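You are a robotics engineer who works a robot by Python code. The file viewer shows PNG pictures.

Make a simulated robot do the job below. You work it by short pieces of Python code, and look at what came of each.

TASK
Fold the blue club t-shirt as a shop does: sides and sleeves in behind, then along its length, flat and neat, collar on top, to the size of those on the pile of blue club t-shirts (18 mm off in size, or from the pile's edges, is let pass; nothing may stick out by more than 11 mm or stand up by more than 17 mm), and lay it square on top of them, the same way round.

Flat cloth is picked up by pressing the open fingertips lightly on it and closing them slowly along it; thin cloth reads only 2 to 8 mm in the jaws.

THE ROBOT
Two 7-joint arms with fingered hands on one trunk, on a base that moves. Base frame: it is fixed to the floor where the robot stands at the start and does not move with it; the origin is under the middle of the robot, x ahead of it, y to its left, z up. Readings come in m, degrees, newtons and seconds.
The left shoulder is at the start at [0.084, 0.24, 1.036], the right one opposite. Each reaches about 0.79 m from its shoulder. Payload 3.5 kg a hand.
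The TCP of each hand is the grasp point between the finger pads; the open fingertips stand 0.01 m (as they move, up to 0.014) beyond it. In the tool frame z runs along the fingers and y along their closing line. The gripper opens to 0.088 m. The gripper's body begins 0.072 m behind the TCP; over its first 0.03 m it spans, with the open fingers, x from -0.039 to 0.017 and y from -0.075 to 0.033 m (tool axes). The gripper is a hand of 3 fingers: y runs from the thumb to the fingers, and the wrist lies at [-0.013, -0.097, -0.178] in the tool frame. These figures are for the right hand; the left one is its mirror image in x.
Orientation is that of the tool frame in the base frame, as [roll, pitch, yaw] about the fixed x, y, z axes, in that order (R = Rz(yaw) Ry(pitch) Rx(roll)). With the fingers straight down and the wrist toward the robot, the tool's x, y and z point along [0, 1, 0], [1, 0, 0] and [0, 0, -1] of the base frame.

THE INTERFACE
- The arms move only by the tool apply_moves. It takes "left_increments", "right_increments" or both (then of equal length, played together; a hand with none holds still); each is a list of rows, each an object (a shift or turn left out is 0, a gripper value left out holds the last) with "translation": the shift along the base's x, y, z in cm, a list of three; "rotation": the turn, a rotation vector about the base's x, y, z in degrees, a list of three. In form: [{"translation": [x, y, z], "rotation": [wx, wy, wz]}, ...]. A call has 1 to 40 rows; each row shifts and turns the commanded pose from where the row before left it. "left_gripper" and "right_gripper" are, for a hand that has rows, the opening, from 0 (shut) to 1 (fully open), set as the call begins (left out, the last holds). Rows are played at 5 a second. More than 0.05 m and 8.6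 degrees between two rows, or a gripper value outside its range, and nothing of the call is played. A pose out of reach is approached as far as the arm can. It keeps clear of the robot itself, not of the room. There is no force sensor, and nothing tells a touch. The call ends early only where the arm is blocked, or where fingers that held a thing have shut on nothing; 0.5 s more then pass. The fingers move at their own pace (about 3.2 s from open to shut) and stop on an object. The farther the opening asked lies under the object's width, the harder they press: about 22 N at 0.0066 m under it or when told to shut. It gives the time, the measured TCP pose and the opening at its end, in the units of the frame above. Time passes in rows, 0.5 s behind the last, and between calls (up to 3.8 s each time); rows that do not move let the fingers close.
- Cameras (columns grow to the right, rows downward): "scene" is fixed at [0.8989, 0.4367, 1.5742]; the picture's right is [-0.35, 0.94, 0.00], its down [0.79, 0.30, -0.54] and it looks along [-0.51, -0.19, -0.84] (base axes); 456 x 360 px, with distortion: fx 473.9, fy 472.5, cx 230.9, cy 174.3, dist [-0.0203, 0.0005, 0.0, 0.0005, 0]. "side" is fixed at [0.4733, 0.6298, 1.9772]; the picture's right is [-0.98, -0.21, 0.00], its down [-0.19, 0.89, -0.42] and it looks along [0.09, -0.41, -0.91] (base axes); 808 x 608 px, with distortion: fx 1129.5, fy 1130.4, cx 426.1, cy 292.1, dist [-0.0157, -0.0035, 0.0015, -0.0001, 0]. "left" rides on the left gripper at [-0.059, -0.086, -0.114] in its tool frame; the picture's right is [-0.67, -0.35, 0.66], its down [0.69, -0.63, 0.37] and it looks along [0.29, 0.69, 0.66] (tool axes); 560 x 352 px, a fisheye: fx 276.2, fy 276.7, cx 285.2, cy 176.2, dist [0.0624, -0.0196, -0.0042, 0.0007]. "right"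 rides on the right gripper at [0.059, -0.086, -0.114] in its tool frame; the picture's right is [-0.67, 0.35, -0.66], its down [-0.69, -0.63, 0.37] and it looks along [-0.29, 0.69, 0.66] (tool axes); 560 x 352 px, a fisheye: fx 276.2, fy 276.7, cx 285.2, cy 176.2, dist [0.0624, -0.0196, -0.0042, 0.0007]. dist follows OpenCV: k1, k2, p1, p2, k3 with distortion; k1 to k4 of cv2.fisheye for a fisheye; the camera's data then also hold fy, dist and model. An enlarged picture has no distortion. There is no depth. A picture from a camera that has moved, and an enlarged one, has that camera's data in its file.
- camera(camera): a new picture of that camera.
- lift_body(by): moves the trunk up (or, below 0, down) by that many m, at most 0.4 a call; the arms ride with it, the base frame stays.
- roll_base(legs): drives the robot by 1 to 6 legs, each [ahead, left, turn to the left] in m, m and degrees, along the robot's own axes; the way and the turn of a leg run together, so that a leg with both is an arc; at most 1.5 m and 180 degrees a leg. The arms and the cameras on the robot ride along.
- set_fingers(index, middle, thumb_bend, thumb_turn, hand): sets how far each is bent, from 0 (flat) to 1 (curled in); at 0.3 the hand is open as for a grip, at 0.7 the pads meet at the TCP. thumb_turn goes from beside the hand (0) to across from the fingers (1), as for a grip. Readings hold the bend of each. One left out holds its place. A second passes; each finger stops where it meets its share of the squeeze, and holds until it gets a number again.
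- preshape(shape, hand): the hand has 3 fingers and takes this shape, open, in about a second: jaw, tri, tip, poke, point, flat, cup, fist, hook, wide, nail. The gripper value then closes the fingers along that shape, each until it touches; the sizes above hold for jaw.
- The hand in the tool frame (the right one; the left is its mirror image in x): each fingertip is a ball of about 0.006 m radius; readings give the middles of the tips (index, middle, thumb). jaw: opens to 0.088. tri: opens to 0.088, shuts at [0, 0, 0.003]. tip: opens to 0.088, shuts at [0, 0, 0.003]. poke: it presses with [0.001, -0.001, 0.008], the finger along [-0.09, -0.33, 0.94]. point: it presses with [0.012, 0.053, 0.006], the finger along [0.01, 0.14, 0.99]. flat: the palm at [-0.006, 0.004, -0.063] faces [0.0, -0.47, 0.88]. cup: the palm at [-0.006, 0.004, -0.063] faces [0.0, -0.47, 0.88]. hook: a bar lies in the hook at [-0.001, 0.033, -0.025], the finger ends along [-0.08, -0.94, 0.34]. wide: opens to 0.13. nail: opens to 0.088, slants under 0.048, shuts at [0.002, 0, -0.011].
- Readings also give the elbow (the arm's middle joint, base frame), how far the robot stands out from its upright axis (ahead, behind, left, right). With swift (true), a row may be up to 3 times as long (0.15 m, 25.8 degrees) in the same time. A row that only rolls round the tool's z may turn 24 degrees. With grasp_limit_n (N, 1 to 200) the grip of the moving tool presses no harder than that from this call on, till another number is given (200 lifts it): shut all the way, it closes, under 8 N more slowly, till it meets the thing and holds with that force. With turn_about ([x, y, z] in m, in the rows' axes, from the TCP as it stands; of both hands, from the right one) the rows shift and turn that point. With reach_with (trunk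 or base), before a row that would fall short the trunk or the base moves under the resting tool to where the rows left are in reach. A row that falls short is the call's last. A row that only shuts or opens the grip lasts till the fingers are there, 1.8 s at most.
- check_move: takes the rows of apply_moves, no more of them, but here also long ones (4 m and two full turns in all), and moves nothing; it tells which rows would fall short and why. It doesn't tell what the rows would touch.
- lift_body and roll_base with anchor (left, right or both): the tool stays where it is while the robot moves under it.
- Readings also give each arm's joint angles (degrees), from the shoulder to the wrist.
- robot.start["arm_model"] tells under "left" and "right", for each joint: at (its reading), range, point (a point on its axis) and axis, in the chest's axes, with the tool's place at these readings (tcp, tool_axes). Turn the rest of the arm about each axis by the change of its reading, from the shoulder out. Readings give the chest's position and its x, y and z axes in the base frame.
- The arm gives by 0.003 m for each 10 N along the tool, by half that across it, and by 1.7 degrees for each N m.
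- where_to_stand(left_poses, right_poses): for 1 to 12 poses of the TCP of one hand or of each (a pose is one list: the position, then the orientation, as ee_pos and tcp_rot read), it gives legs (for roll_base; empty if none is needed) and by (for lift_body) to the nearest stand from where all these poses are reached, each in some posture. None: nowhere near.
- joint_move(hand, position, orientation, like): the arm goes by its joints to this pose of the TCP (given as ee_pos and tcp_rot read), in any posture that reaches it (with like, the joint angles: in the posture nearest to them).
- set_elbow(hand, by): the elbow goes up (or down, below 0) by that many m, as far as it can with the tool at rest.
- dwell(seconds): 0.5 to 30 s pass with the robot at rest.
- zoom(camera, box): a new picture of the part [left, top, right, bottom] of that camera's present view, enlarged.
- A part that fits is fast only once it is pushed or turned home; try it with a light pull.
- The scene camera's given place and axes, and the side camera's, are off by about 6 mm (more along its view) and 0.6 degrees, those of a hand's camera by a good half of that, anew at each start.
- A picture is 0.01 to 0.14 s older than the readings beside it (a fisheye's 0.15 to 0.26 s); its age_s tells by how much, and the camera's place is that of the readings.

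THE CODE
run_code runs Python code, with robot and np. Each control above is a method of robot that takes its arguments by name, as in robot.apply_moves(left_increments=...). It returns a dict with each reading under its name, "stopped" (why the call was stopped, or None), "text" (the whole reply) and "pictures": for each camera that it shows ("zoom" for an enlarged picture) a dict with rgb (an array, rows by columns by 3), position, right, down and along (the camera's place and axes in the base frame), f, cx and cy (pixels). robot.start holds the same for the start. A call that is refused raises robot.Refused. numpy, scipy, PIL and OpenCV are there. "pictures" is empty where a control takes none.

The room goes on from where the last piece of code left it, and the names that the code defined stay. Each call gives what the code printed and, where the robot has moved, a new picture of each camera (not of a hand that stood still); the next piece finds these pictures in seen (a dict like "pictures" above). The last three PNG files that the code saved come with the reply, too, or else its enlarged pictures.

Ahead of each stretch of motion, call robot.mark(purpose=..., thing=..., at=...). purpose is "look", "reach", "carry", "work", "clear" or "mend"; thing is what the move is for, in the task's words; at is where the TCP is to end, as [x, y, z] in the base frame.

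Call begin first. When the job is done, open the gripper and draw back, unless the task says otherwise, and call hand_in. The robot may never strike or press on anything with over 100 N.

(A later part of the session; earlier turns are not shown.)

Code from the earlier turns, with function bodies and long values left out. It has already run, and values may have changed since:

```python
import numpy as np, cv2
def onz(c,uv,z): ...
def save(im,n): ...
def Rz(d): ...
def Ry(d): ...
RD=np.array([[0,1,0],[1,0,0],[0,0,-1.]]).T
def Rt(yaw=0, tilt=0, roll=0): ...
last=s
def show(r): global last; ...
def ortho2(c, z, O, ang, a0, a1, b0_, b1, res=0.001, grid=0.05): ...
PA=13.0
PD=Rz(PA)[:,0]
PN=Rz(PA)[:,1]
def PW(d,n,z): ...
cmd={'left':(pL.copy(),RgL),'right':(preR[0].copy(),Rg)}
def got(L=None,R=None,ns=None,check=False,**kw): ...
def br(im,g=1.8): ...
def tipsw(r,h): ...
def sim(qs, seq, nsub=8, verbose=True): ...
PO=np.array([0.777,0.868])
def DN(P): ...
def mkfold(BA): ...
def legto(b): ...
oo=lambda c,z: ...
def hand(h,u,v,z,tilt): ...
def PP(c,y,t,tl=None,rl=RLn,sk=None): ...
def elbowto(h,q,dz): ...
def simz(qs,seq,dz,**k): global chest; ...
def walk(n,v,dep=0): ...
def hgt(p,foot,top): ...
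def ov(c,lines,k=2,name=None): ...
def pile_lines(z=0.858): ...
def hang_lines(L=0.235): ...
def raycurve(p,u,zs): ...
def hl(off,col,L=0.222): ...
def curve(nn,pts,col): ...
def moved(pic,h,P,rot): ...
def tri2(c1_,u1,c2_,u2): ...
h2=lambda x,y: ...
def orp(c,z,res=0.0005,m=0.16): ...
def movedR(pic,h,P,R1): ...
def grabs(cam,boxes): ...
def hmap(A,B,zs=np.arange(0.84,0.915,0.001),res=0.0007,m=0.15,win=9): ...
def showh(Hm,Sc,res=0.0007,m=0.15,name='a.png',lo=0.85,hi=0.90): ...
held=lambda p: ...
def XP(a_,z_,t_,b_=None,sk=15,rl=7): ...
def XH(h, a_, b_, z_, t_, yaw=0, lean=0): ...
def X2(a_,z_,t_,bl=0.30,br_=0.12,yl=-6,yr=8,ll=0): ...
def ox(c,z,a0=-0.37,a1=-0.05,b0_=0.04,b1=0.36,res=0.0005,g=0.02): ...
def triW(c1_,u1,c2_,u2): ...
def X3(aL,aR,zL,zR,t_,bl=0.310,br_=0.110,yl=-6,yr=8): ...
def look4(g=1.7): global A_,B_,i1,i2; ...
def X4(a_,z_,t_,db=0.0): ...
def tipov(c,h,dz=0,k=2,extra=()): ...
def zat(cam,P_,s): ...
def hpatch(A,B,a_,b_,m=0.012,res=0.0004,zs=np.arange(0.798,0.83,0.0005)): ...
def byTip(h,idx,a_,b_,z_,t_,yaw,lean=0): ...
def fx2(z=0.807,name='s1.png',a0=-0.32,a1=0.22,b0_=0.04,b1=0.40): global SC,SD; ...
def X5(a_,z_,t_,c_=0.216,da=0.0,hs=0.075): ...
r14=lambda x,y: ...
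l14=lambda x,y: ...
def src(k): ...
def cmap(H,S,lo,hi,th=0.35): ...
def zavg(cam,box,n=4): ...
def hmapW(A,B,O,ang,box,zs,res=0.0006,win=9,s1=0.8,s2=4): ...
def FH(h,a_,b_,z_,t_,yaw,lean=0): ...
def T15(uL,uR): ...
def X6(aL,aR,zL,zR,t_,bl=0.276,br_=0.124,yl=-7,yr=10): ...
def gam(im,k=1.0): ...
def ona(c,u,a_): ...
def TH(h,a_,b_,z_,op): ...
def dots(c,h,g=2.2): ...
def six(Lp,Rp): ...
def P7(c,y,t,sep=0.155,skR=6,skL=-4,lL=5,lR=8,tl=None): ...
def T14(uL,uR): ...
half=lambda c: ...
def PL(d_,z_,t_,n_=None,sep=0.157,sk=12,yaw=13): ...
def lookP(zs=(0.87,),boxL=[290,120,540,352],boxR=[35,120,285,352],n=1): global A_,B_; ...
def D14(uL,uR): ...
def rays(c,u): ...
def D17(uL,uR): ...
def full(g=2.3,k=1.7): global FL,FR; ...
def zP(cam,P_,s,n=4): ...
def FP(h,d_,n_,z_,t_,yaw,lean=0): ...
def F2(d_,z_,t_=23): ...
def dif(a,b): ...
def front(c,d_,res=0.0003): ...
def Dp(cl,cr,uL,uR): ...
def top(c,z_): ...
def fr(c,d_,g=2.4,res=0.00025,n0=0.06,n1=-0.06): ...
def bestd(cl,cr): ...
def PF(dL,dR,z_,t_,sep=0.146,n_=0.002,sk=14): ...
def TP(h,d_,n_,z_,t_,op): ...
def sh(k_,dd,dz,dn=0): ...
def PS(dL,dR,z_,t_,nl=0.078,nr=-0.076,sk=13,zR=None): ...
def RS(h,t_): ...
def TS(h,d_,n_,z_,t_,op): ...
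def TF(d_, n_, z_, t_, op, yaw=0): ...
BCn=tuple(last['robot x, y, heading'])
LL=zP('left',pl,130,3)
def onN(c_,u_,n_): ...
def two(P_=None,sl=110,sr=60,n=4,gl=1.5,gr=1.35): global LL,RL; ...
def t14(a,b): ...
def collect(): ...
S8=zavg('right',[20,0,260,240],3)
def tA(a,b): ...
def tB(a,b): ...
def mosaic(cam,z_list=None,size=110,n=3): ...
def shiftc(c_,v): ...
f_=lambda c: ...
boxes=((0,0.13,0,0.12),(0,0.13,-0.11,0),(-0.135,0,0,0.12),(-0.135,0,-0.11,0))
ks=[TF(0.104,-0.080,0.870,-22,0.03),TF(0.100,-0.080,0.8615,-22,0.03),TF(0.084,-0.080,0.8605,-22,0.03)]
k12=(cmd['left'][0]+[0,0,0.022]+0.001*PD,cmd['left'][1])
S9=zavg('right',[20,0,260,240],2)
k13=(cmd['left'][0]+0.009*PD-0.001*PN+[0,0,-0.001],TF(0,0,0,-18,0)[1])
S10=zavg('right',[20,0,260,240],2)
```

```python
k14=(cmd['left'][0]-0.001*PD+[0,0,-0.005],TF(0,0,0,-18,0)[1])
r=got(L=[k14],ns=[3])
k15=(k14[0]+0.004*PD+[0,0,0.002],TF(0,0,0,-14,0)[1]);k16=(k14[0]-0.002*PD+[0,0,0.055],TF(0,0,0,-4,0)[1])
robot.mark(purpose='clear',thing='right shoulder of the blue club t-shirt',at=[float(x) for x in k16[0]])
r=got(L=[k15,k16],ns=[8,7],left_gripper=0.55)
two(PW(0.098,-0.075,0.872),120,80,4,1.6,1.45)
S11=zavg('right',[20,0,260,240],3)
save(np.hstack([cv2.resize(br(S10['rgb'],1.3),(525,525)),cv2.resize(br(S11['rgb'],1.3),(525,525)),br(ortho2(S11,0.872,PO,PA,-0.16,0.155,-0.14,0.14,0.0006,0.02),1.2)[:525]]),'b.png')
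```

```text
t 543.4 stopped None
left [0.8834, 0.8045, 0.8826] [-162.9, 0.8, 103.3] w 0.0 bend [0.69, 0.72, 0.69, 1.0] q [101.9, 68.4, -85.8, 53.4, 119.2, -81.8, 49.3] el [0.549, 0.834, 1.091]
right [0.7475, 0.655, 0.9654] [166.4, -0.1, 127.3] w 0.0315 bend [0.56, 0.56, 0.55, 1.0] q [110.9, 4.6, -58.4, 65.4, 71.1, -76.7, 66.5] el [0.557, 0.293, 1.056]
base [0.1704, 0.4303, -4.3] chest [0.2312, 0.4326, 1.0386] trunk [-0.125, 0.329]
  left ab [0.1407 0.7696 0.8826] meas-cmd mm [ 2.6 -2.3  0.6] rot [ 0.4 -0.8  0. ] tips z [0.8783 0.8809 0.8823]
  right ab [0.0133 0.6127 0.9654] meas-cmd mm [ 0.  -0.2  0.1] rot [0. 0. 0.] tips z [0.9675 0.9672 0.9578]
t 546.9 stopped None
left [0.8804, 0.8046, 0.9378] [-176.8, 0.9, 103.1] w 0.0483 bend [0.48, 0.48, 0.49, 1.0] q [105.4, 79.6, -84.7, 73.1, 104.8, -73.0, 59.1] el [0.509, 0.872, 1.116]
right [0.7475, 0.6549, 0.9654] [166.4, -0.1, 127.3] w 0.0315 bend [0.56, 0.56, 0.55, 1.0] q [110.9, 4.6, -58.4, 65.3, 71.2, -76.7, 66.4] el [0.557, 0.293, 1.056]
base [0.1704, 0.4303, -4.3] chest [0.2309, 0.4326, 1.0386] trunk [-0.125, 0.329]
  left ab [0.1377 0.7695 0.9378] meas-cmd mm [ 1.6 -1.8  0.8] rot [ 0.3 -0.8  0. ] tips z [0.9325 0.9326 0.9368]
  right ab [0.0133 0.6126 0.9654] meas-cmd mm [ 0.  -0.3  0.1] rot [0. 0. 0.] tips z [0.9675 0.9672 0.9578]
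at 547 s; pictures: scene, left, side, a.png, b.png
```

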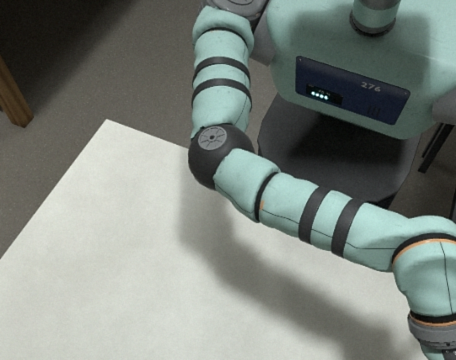

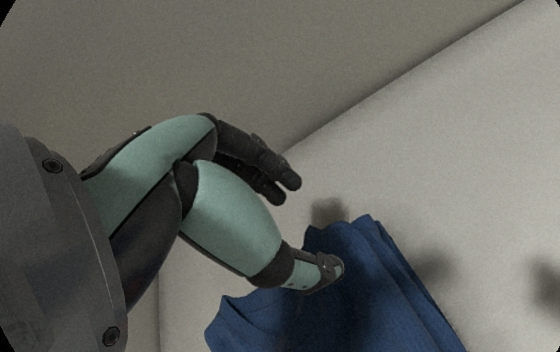

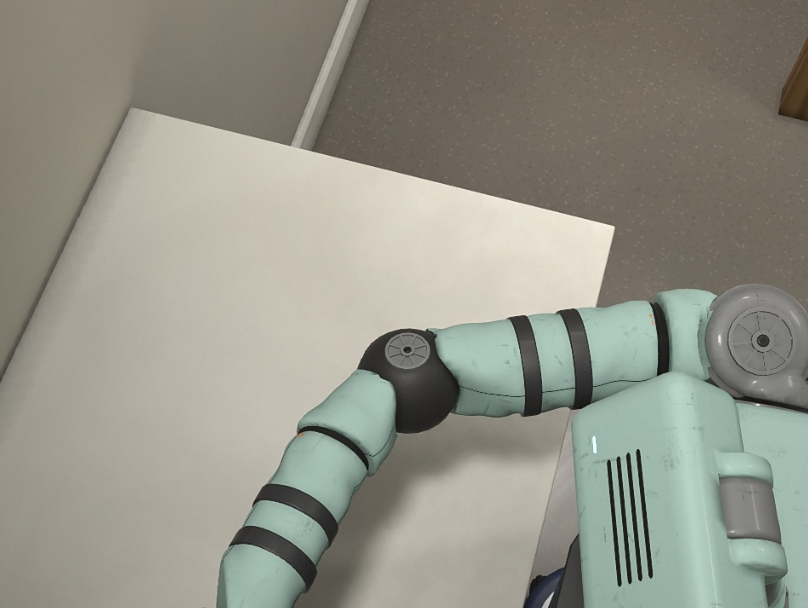

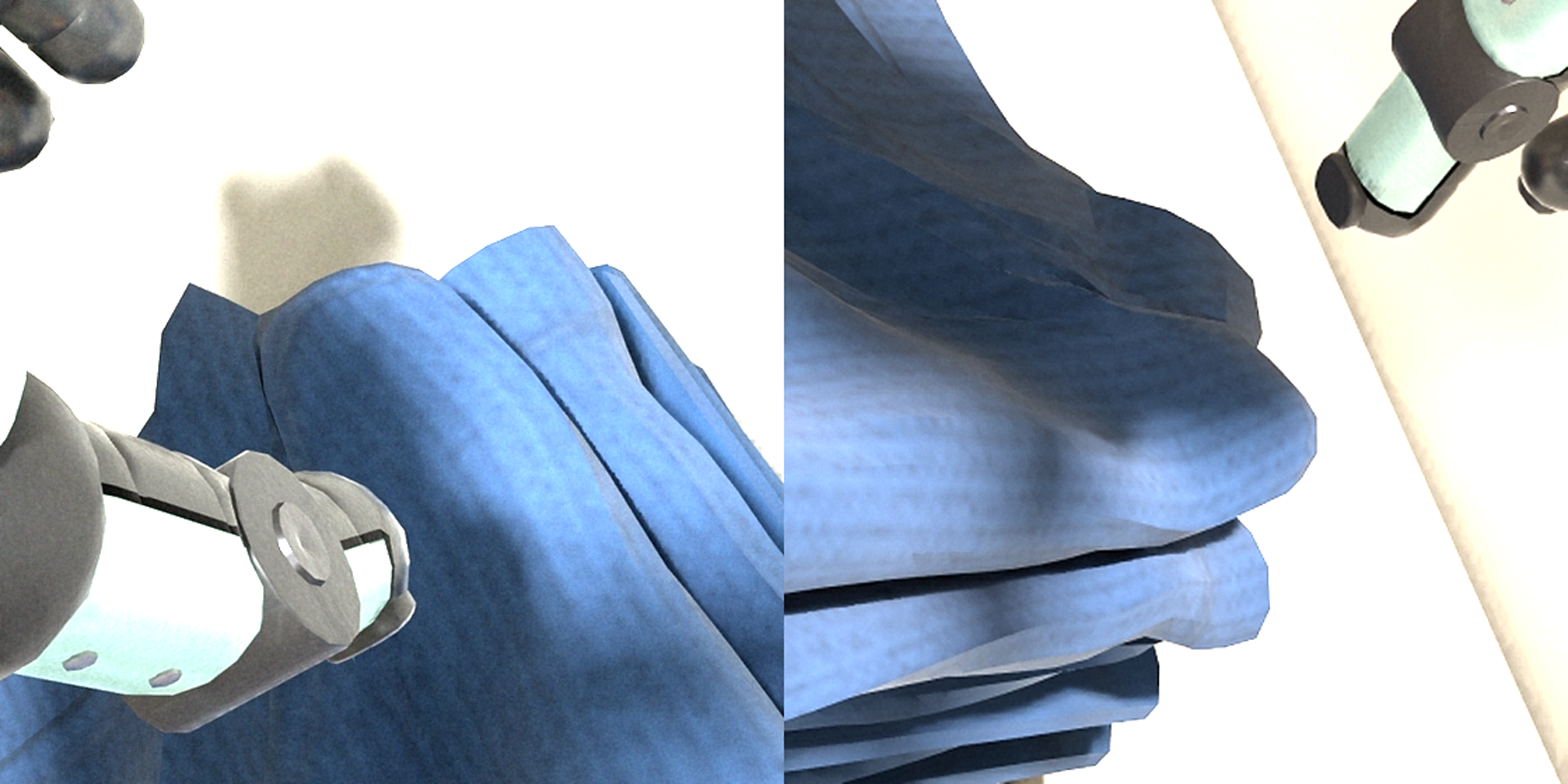

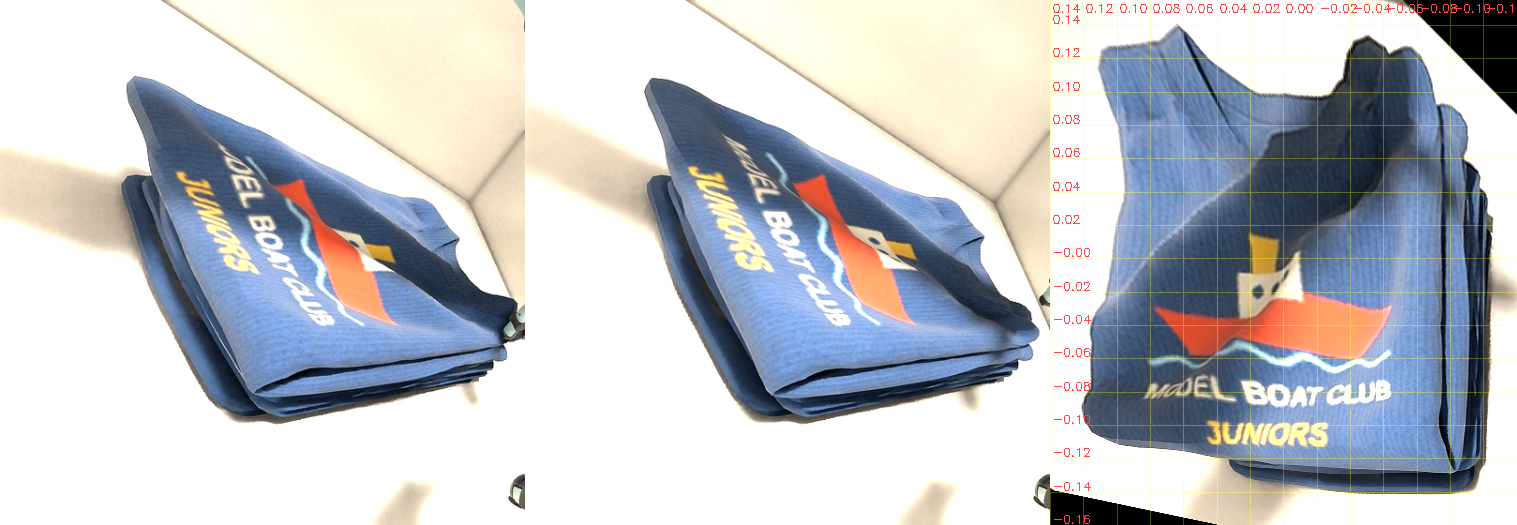

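```python
print('tip',t14((190,284),(1254,278)),'root',t14((260,316),(1257,347)),'sh',t14((385,263),(1316,445)),t14((350,268),(1312,410)),'hem',t14((553,226),(1257,638)),t14((530,228),(1268,605)))
vm=(np.array([0.675,0.945,1.015]),Rt(2,0))
robot.mark(purpose='look',thing='blue club t-shirt on the pile',at=[float(x) for x in vm[0]])
r=got(L=[vm],ns=[12])
T2=zavg('left',[280,80,540,340],4);print(DN(T2['position']))
S12=zavg('right',[20,0,260,240],3)
save(cv2.resize(np.hstack([br(T2['rgb'],1.25),br(S12['rgb'],1.3)]),None,fx=1.4,fy=1.4,interpolation=cv2.INTER_CUBIC),'a.png')
save(br(ortho2(T2,0.872,PO,PA,-0.16,0.155,-0.14,0.14,0.00035,0.02),1.25),'b.png')
```

```text
tip (array([ 0.1174, -0.0609,  0.8813]), np.float64(5.2)) root (array([ 0.1076, -0.0698,  0.8811]), np.float64(0.4)) sh (array([ 0.1   , -0.0887,  0.8848]), np.float64(1.2)) (array([ 0.1015, -0.0847,  0.8865]), np.float64(0.1)) hem (array([ 0.1034, -0.1027,  0.8572]), np.float64(2.0)) (array([ 0.1026, -0.1007,  0.8623]), np.float64(1.2))
t 549.9 stopped None
left [0.677, 0.9429, 1.0158] [179.3, 0.1, 92.4] w 0.0483 bend [0.48, 0.48, 0.49, 1.0] q [107.7, 124.4, -81.2, 100.0, 123.7, -74.5, 29.2] el [0.292, 0.947, 1.134]
right [0.7479, 0.6548, 0.9652] [166.4, -0.1, 127.3] w 0.0315 bend [0.56, 0.56, 0.55, 1.0] q [111.0, 4.7, -58.3, 65.3, 71.3, -76.7, 66.3] el [0.558, 0.293, 1.055]
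base [0.1704, 0.4303, -4.3] chest [0.2307, 0.433, 1.0376] trunk [-0.125, 0.329]
  left ab [-0.0731  0.8962  1.0158] meas-cmd mm [ 2.  -2.1  0.8] rot [-0.1 -0.7  0.4] tips z [1.0125 1.0128 1.0126]
  right ab [0.0137 0.6125 0.9652] meas-cmd mm [ 0.4 -0.4 -0.1] rot [0. 0. 0.] tips z [0.9673 0.967  0.9576]
[[-0.1751  0.0598  1.1269]]
at 550 s; pictures: scene, left, side, a.png, b.png
```

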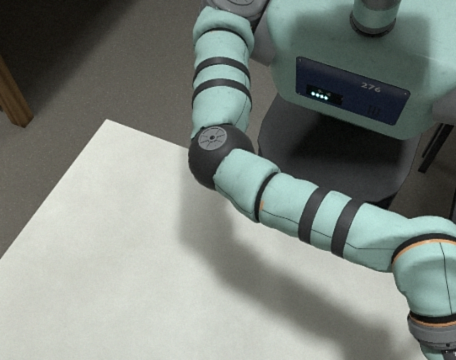

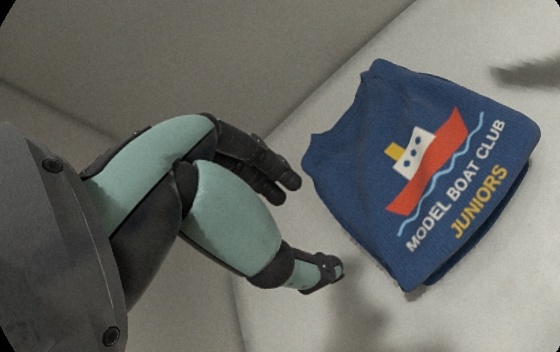

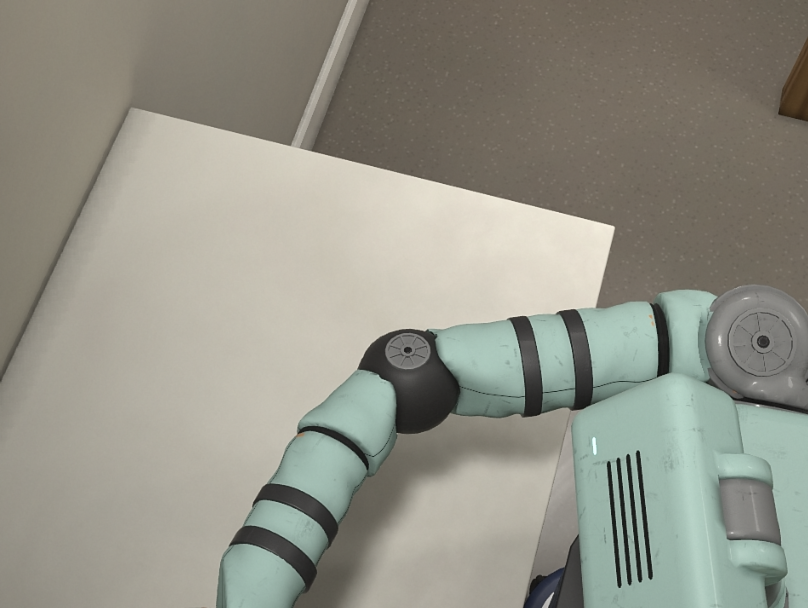

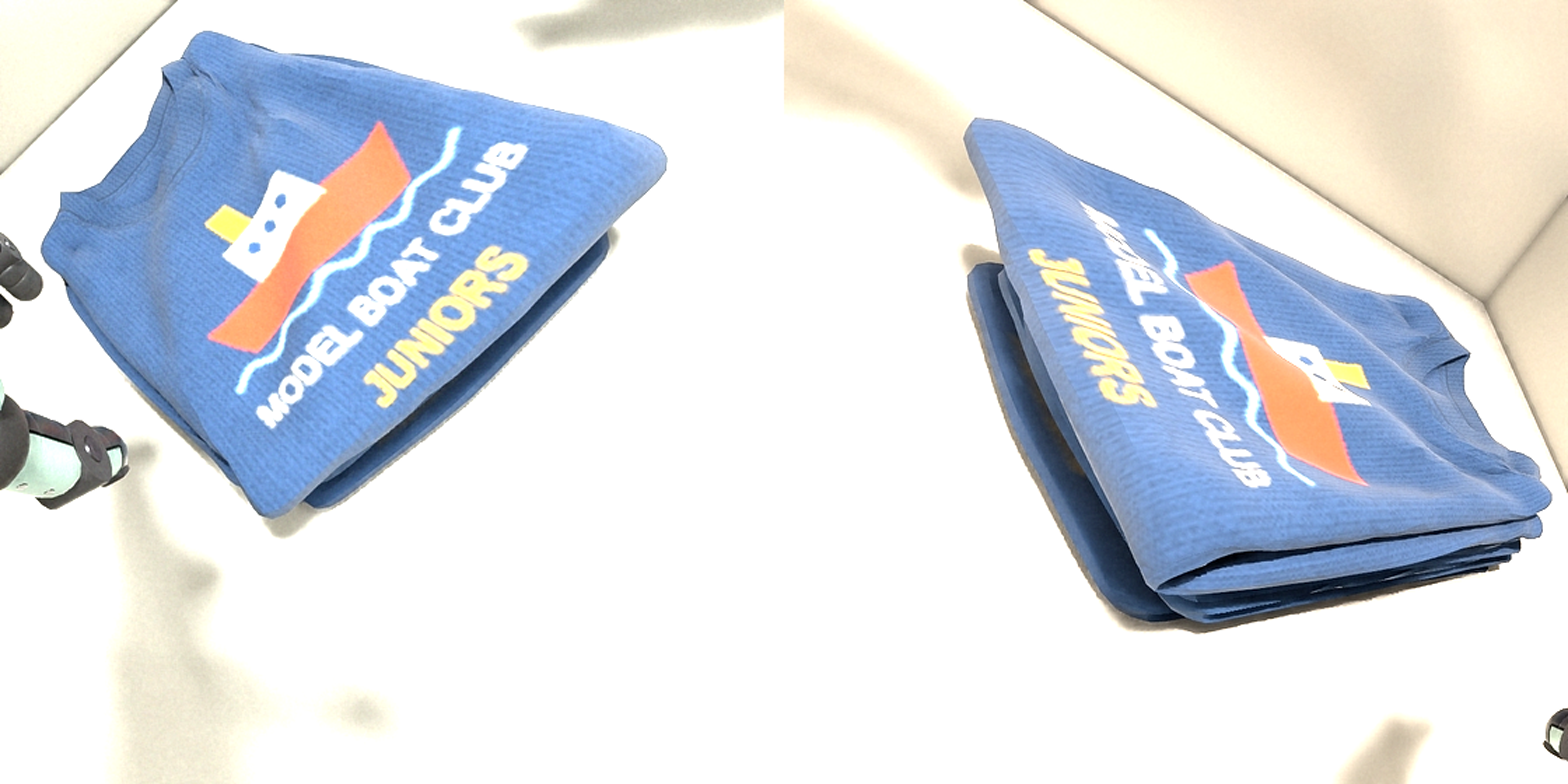

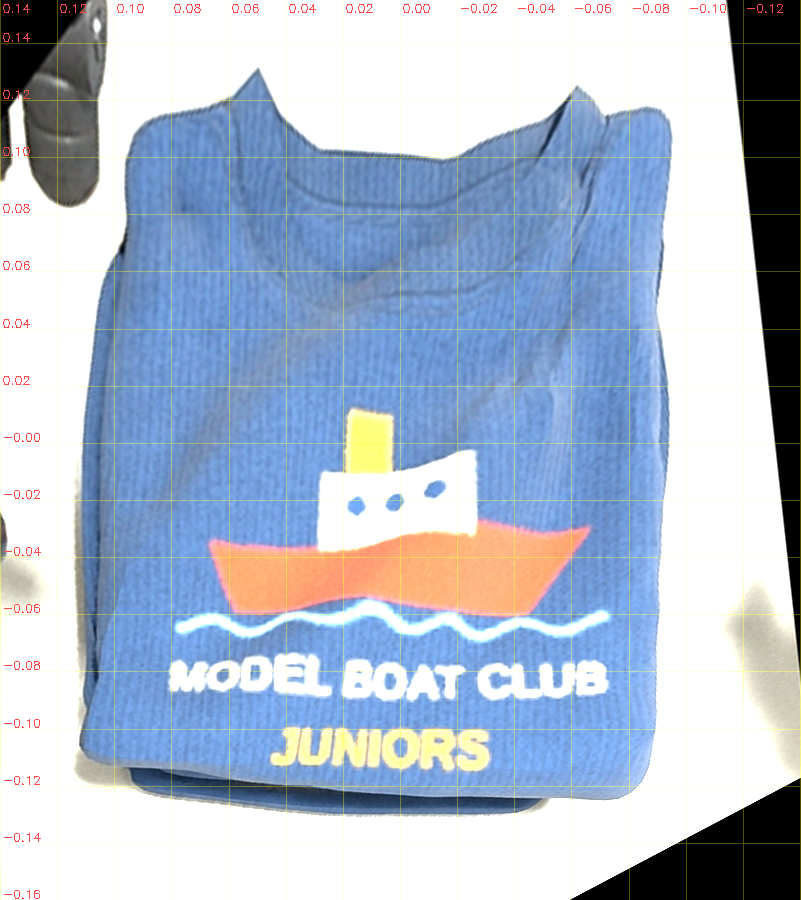

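```python
def wide(ML,MR):
    bl=np.array(ML[0]['position'])-np.array(MR[0]['position']);tiles=[]
    for i,bx in enumerate(boxes):
        C_=PW((bx[0]+bx[1])/2,(bx[2]+bx[3])/2,0.875);nn=np.cross(bl,C_-np.array(MR[i]['position']));nn/=np.linalg.norm(nn)
        res_=[]
        for e_ in np.arange(-0.004,0.0041,0.0007):
            H_,S_=hmapW(f_(shiftc(ML[i],e_*nn)),f_(MR[i]),PO,PA,bx,np.arange(0.855,0.9,0.002),res=0.0006,win=9);res_.append((round(float(np.mean(S_)),3),round(float(e_),4)))
        e_=max(res_)[1];print(i,max(res_))
        tiles.append(hmapW(f_(shiftc(ML[i],e_*nn)),f_(MR[i]),PO,PA,bx,np.arange(0.85,0.905,0.001),res=0.0005,win=9))
    Hh=np.vstack([np.hstack([tiles[0][0],tiles[1][0]]),np.hstack([tiles[2][0],tiles[3][0]])]);Ss=np.vstack([np.hstack([tiles[0][1],tiles[1][1]]),np.hstack([tiles[2][1],tiles[3][1]])])
    return Hh,Ss
ML=mosaic('left',size=110,n=6);MR=mosaic('right',size=120,n=6)
Hh,Ss=wide(ML,MR)
save(cmap(Hh,Ss,0.855,0.895,0.3),'a.png');print(np.percentile(Hh[Ss>0.45],[5,25,50,75,95,99]))
A1=zP('left',PW(-0.09,0.09,0.87),90,4);A2=zP('right',PW(-0.09,0.09,0.875),80,4)
save(cv2.resize(np.hstack([br(A1['rgb'],1.4),br(A2['rgb'],1.35)]),None,fx=1.4,fy=1.4,interpolation=cv2.INTER_CUBIC),'b.png')
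```

```text
0 (0.338, -0.0026)
1 (0.373, -0.0019)
2 (0.421, -0.0019)
3 (0.492, -0.0019)
[0.855 0.869 0.873 0.88  0.898 0.905]
at 550 s; pictures: a.png, b.png
```

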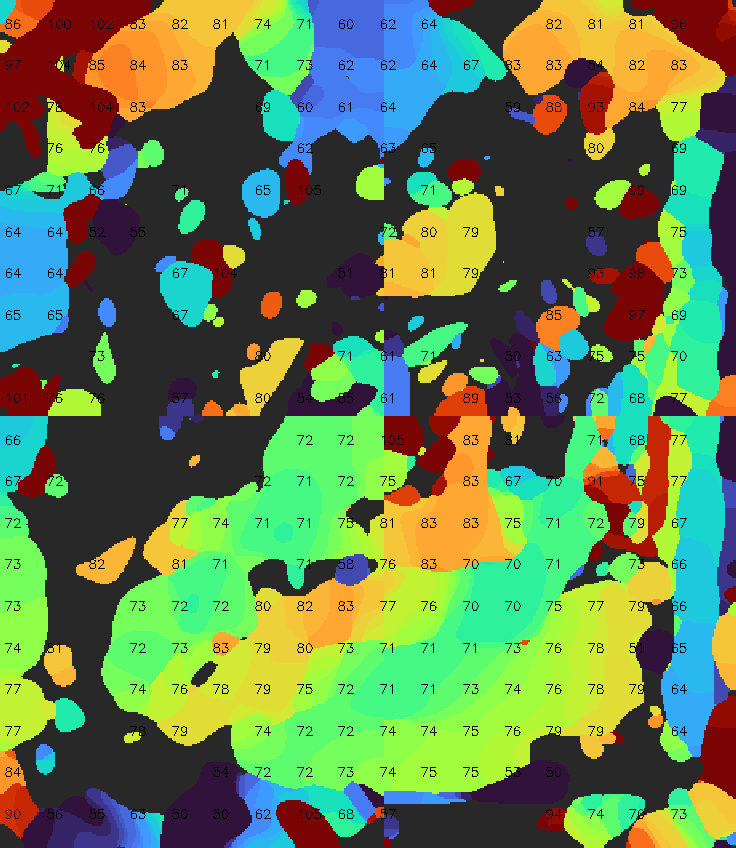

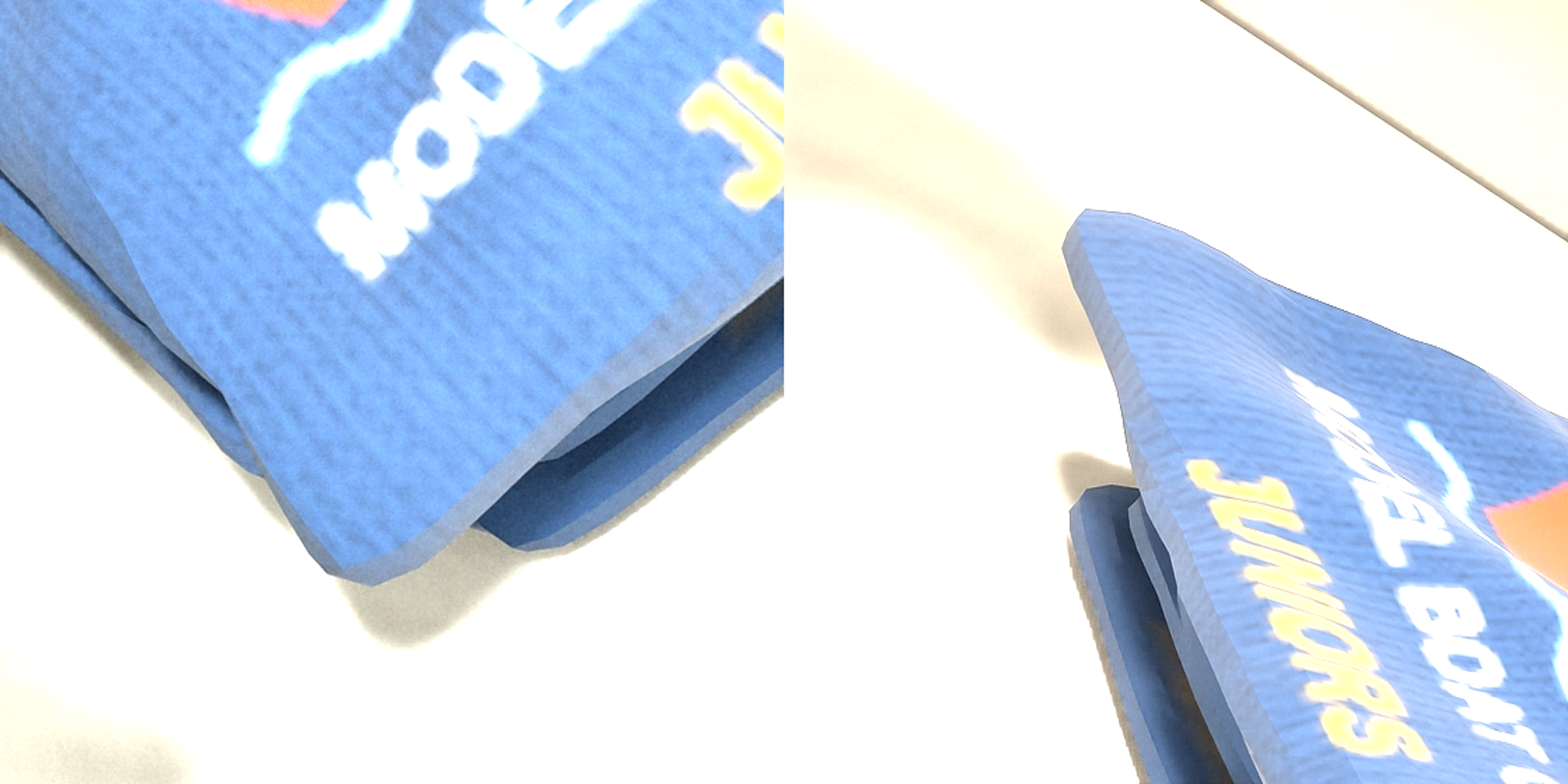

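```python
for a in [(373,586),(328,573),(337,563),(372,563)]:
    print(a,sorted([(float(tA(a,b)[1]),b,tA(a,b)[0].tolist()) for b in [(1062,247),(1067,232),(1086,209),(1130,213),(1085,235)]])[:3])
print('pile corner',tA((520,549),(1070,512)),tA((480,525),(1085,490)))
print('M',tA((335,205),(1288,370)),'wave',tA((258,160),(1410,424)))
```

```text
(373, 586) [(1.4, (1062, 247), [-0.1076, 0.111, 0.8637]), (2.6, (1067, 232), [-0.108, 0.1101, 0.8678]), (5.0, (1085, 235), [-0.107, 0.1097, 0.8687])]
(328, 573) [(1.1, (1085, 235), [-0.1039, 0.1134, 0.8666]), (1.3, (1067, 232), [-0.1049, 0.1138, 0.8658]), (2.2, (1086, 209), [-0.1051, 0.1121, 0.8729])]
(337, 563) [(0.8, (1085, 235), [-0.1044, 0.1114, 0.8679]), (1.6, (1067, 232), [-0.1054, 0.1117, 0.867]), (1.8, (1086, 209), [-0.1055, 0.1101, 0.8741])]
(372, 563) [(0.6, (1062, 247), [-0.1072, 0.1088, 0.8652]), (0.6, (1067, 232), [-0.1076, 0.108, 0.8692]), (3.0, (1085, 235), [-0.1067, 0.1076, 0.87])]
pile corner (array([-0.1042,  0.1024,  0.8046]), np.float64(0.6)) (array([-0.1011,  0.1031,  0.8114]), np.float64(2.7))
M (array([-0.0826,  0.0763,  0.8773]), np.float64(6.6)) wave (array([-0.0643,  0.0781,  0.8721]), np.float64(2.0))
at 550 s; pictures: none, as the robot has not moved
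```

```python
ft=np.array(last['left_fingertips']);print(ft)
RPt=Rz(23)@Ry(2)@RD
def TPt(d_,n_,z_): return (PW(d_,n_,z_)-RPt@ft[2]-np.array([0.002,-0.002,0.0008]),RPt)
qs={'left':last['left_joint angles'],'right':last['right_joint angles']}
ks=[TPt(-0.099,0.136,0.91),TPt(-0.099,0.134,0.860),TPt(-0.100,0.105,0.860)]
rep=sim(qs,[('now',cmd['left'],cmd['right'],BCn,0)]+[(str(i),k,cmd['right'],BCn,0) for i,k in enumerate(ks)])
got(L=ks,ns=[8,5,6],check=True)
print(np.round(DN((RPt@ft.T).T+ks[-1][0]),4))
```

```text
[[-0.0056  0.0298  0.0037]
 [ 0.0085  0.0299  0.0034]
 [-0.0006 -0.0315  0.0028]]
now       gap 209 l [107, 124, -83, 99, 124, -74, 27] e0 m23 el[0.3, 0.95, 1.14] zmin1.14 | r [110, 4, -59, 63, 71, -75, 65] e0 m27 el[0.56, 0.3, 1.06] zmin1.06
0         gap 207 l [98, 122, -94, 100, 104, -56, 47] e0 m23 el[0.31, 0.95, 1.14] zmin1.14 | r [110, 4, -59, 63, 71, -75, 65] e0 m27 el[0.56, 0.3, 1.06] zmin1.06
1         gap 220 l [94, 119, -99, 101, 96, -46, 50] e0 m25 el[0.32, 0.95, 1.13] zmin1.13 | r [110, 4, -59, 63, 71, -75, 65] e0 m27 el[0.56, 0.3, 1.06] zmin1.06
2         gap 192 l [95, 119, -98, 105, 91, -49, 58] e0 m28 el[0.32, 0.95, 1.13] zmin1.13 | r [110, 4, -59, 63, 71, -75, 65] e0 m27 el[0.56, 0.3, 1.06] zmin1.06
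every row is in reach
left fingertips at the last pose, as now bent (base frame): [[0.714, 0.968, 0.857], [0.709, 0.981, 0.858], [0.656, 0.949, 0.86]]
[[-0.0403  0.1131  0.8562]
 [-0.0427  0.127   0.8565]
 [-0.1015  0.1074  0.8592]]
at 550 s; pictures: scene, side
```

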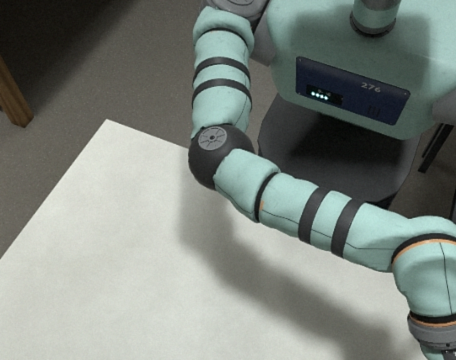

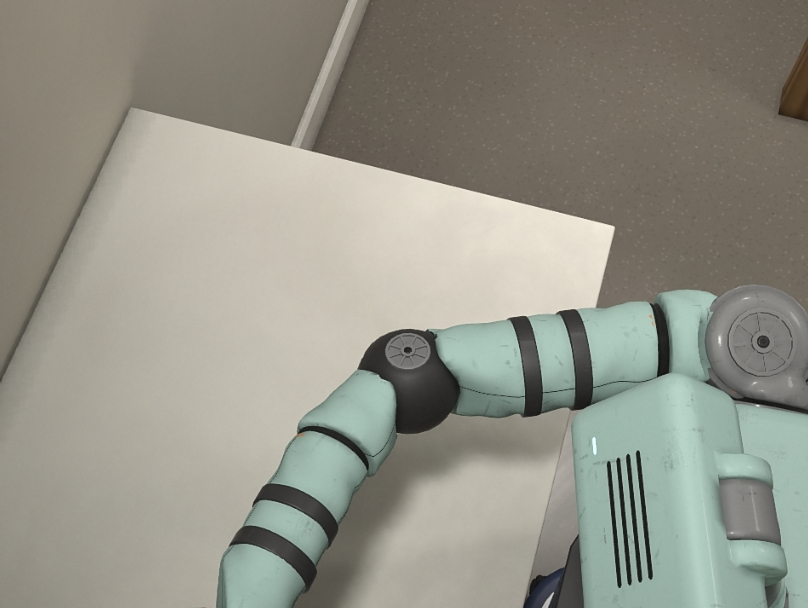

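```python
robot.mark(purpose='reach',thing='left edge of the blue club t-shirt',at=[float(x) for x in ks[1][0]])
r=got(L=ks[:2],ns=[8,5])
print(np.round(DN(tipsw(last,'left')),4));two(PW(-0.085,0.112,0.866),190,80,3,1.5,1.35)
Q0=zavg('right',[20,0,260,240],3)
```

```text
t 553.7 stopped None
left [0.6797, 0.9895, 0.8619] [-179.0, 0.0, 113.0] w 0.0483 bend [0.48, 0.48, 0.49, 1.0] q [91.0, 120.8, -94.9, 103.1, 94.4, -45.7, 52.2] el [0.312, 0.947, 1.135]
right [0.7474, 0.655, 0.9654] [166.4, -0.1, 127.3] w 0.0315 bend [0.56, 0.56, 0.55, 1.0] q [111.0, 4.7, -58.3, 65.3, 71.3, -76.7, 66.3] el [0.558, 0.293, 1.055]
base [0.1704, 0.4303, -4.3] chest [0.2305, 0.4332, 1.0377] trunk [-0.125, 0.329]
  left ab [-0.073   0.9429  0.8619] meas-cmd mm [ 2.5 -1.7  1. ] rot [ 0.4 -0.9 -0. ] tips z [0.8577 0.858  0.8597]
  right ab [0.0132 0.6127 0.9654] meas-cmd mm [-0.1 -0.2  0.1] rot [0. 0. 0.] tips z [0.9675 0.9672 0.9578]
[[-0.0372  0.1399  0.8577]
 [-0.0396  0.1538  0.858 ]
 [-0.0984  0.1342  0.8597]]
at 554 s; pictures: scene, left, side, a.png
```

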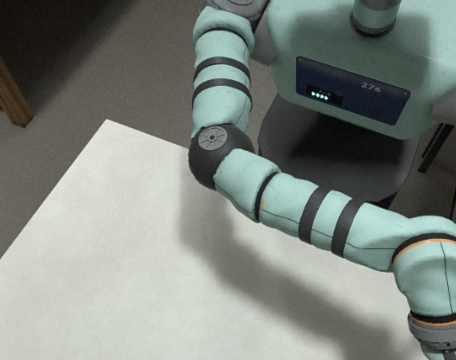

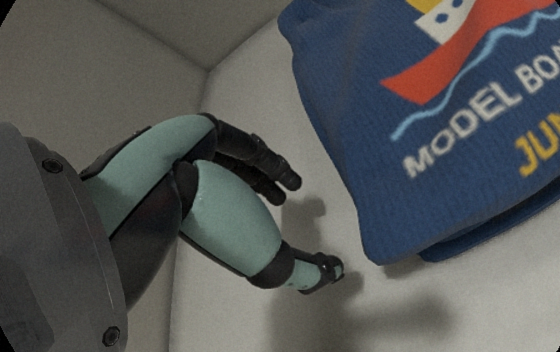

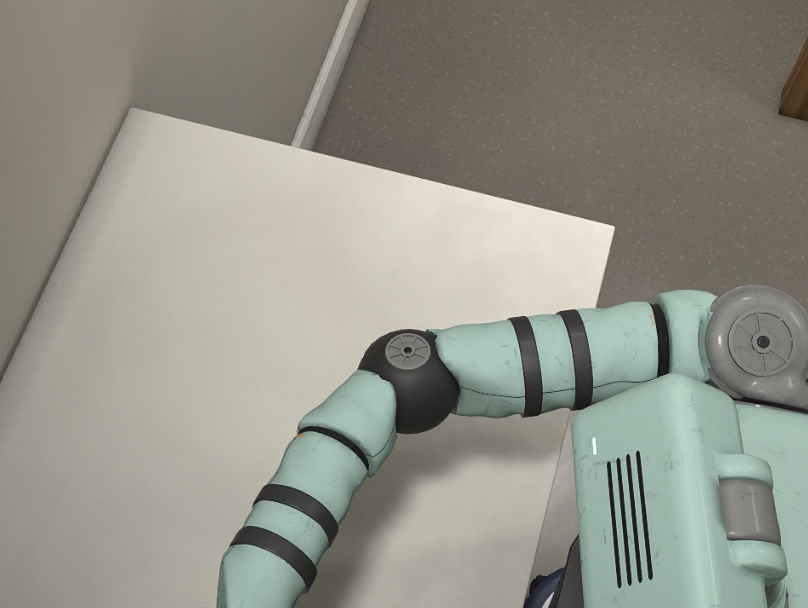

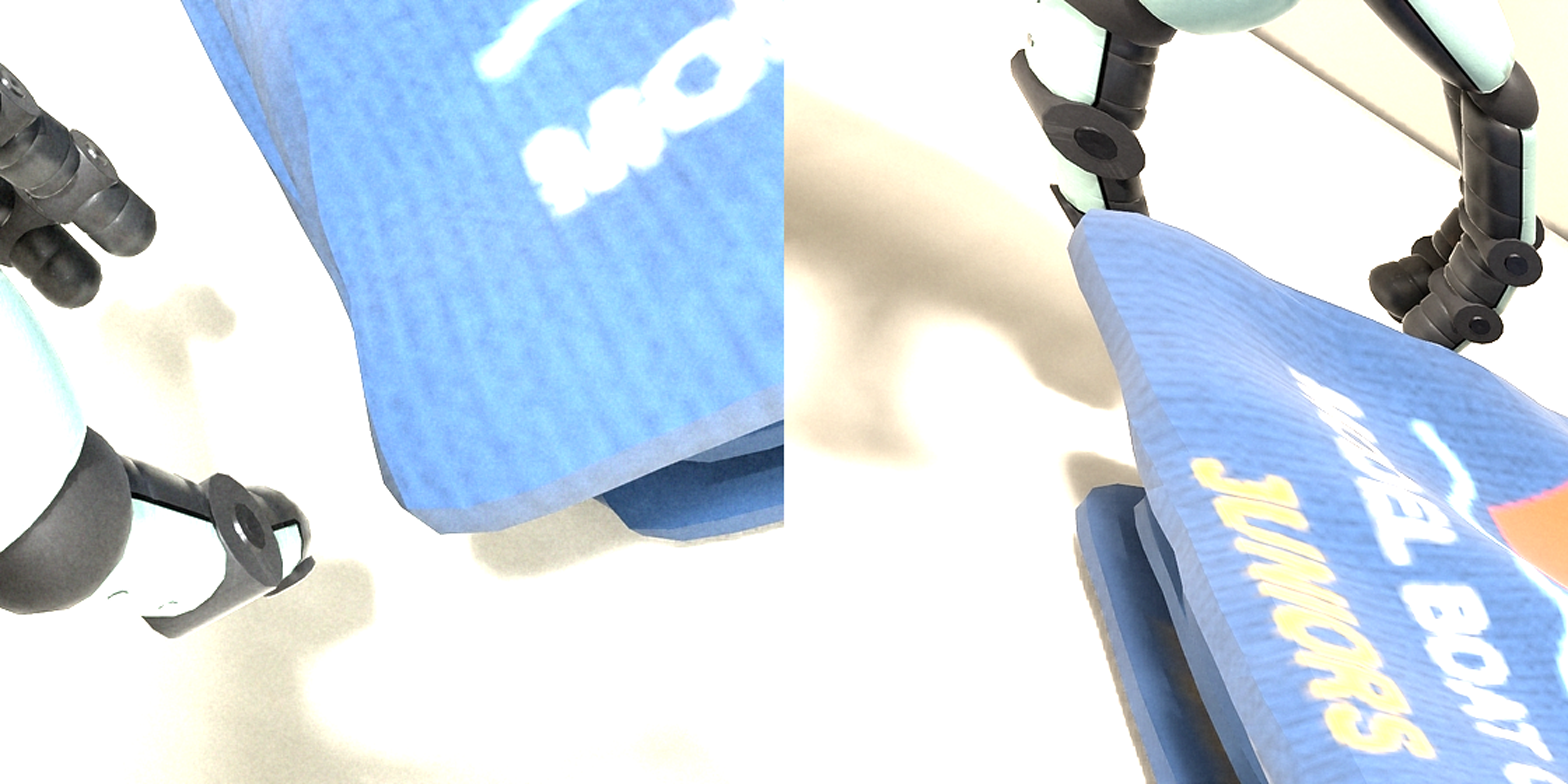

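```python
show(last)
for a in [(442,533),(385,482),(403,507)]:
    print(a,sorted([(float(t14(a,b)[1]),b,t14(a,b)[0].tolist()) for b in [(1068,250),(1073,232),(1089,209),(1130,213)]])[:2])
print('pile corner',t14((634,533),(1076,510)))
for z_ in (0.86,0.872): print(z_,np.round(DN(onz(LL,np.array([[385,482],[352,320],[270,165],[182,0]])/1.4,z_)),4).tolist())
print(np.round(DN(cmd['left'][0]),4),np.round(DN(ks[1][0]),4))
```

```text
t 553.7 stopped None
left [0.6797, 0.9895, 0.8619] [-179.0, 0.0, 113.0] w 0.0483 bend [0.48, 0.48, 0.49, 1.0] q [91.0, 120.8, -94.9, 103.1, 94.4, -45.7, 52.2] el [0.312, 0.947, 1.135]
right [0.7474, 0.655, 0.9654] [166.4, -0.1, 127.3] w 0.0315 bend [0.56, 0.56, 0.55, 1.0] q [111.0, 4.7, -58.3, 65.3, 71.3, -76.7, 66.3] el [0.558, 0.293, 1.055]
base [0.1704, 0.4303, -4.3] chest [0.2305, 0.4332, 1.0377] trunk [-0.125, 0.329]
(442, 533) [(0.7, (1068, 250), [-0.1083, 0.1107, 0.8641]), (2.0, (1073, 232), [-0.1091, 0.1089, 0.8693])]
(385, 482) [(1.5, (1089, 209), [-0.1052, 0.1106, 0.8747]), (4.3, (1130, 213), [-0.1031, 0.1095, 0.8774])]
(403, 507) [(1.5, (1089, 209), [-0.1069, 0.1097, 0.8749]), (1.7, (1073, 232), [-0.1062, 0.1125, 0.8674])]
pile corner (array([-0.105 ,  0.1025,  0.8057]), np.float64(1.0))
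0.86 [[-0.0992, 0.1159, 0.86], [-0.0778, 0.1106, 0.86], [-0.0475, 0.1116, 0.86], [-0.0034, 0.1132, 0.86]]
0.872 [[-0.1034, 0.1115, 0.872], [-0.0843, 0.1068, 0.872], [-0.0571, 0.1077, 0.872], [-0.0176, 0.1091, 0.872]]
[[-0.0695  0.1425  0.8609]] [[-0.0695  0.1425  0.8609]]
at 554 s; pictures: none, as the robot has not moved
```

```python
k1=TPt(-0.102,0.121,0.859);k2=TPt(-0.102,0.1075,0.859)
robot.mark(purpose='work',thing='left edge of the blue club t-shirt, squared with the pile',at=[float(x) for x in k2[0]])
r=got(L=[k1,k2],ns=[3,6])
print(np.round(DN(tipsw(last,'left')),4));two(PW(-0.085,0.1,0.866),190,80,3,1.5,1.35)
Q1=zavg('right',[20,0,260,240],3)
save(br(np.hstack([ortho2(w,0.872,PO,PA,-0.16,0.155,-0.14,0.14,0.0005,0.02) for w in (Q0,Q1)]),1.2),'b.png')
```

```text
t 556.0 stopped None
left [0.6827, 0.963, 0.8607] [-179.0, -0.1, 113.0] w 0.0483 bend [0.48, 0.48, 0.49, 1.0] q [90.5, 120.2, -93.1, 107.6, 90.0, -48.2, 60.2] el [0.315, 0.947, 1.135]
right [0.7473, 0.655, 0.9654] [166.4, -0.1, 127.3] w 0.0315 bend [0.56, 0.56, 0.55, 1.0] q [111.0, 4.7, -58.3, 65.3, 71.3, -76.7, 66.3] el [0.558, 0.293, 1.055]
base [0.1704, 0.4303, -4.3] chest [0.2305, 0.4331, 1.0377] trunk [-0.125, 0.329]
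  left ab [-0.0686  0.9166  0.8607] meas-cmd mm [ 2.4 -1.7  0.8] rot [ 0.5 -0.9 -0. ] tips z [0.8565 0.8568 0.8584]
  right ab [0.0131 0.6127 0.9654] meas-cmd mm [-0.2 -0.2  0.1] rot [0. 0. 0.] tips z [0.9675 0.9672 0.9578]
[[-0.0403  0.1134  0.8565]
 [-0.0426  0.1273  0.8568]
 [-0.1015  0.1077  0.8584]]
at 557 s; pictures: scene, left, side, a.png, b.png
```

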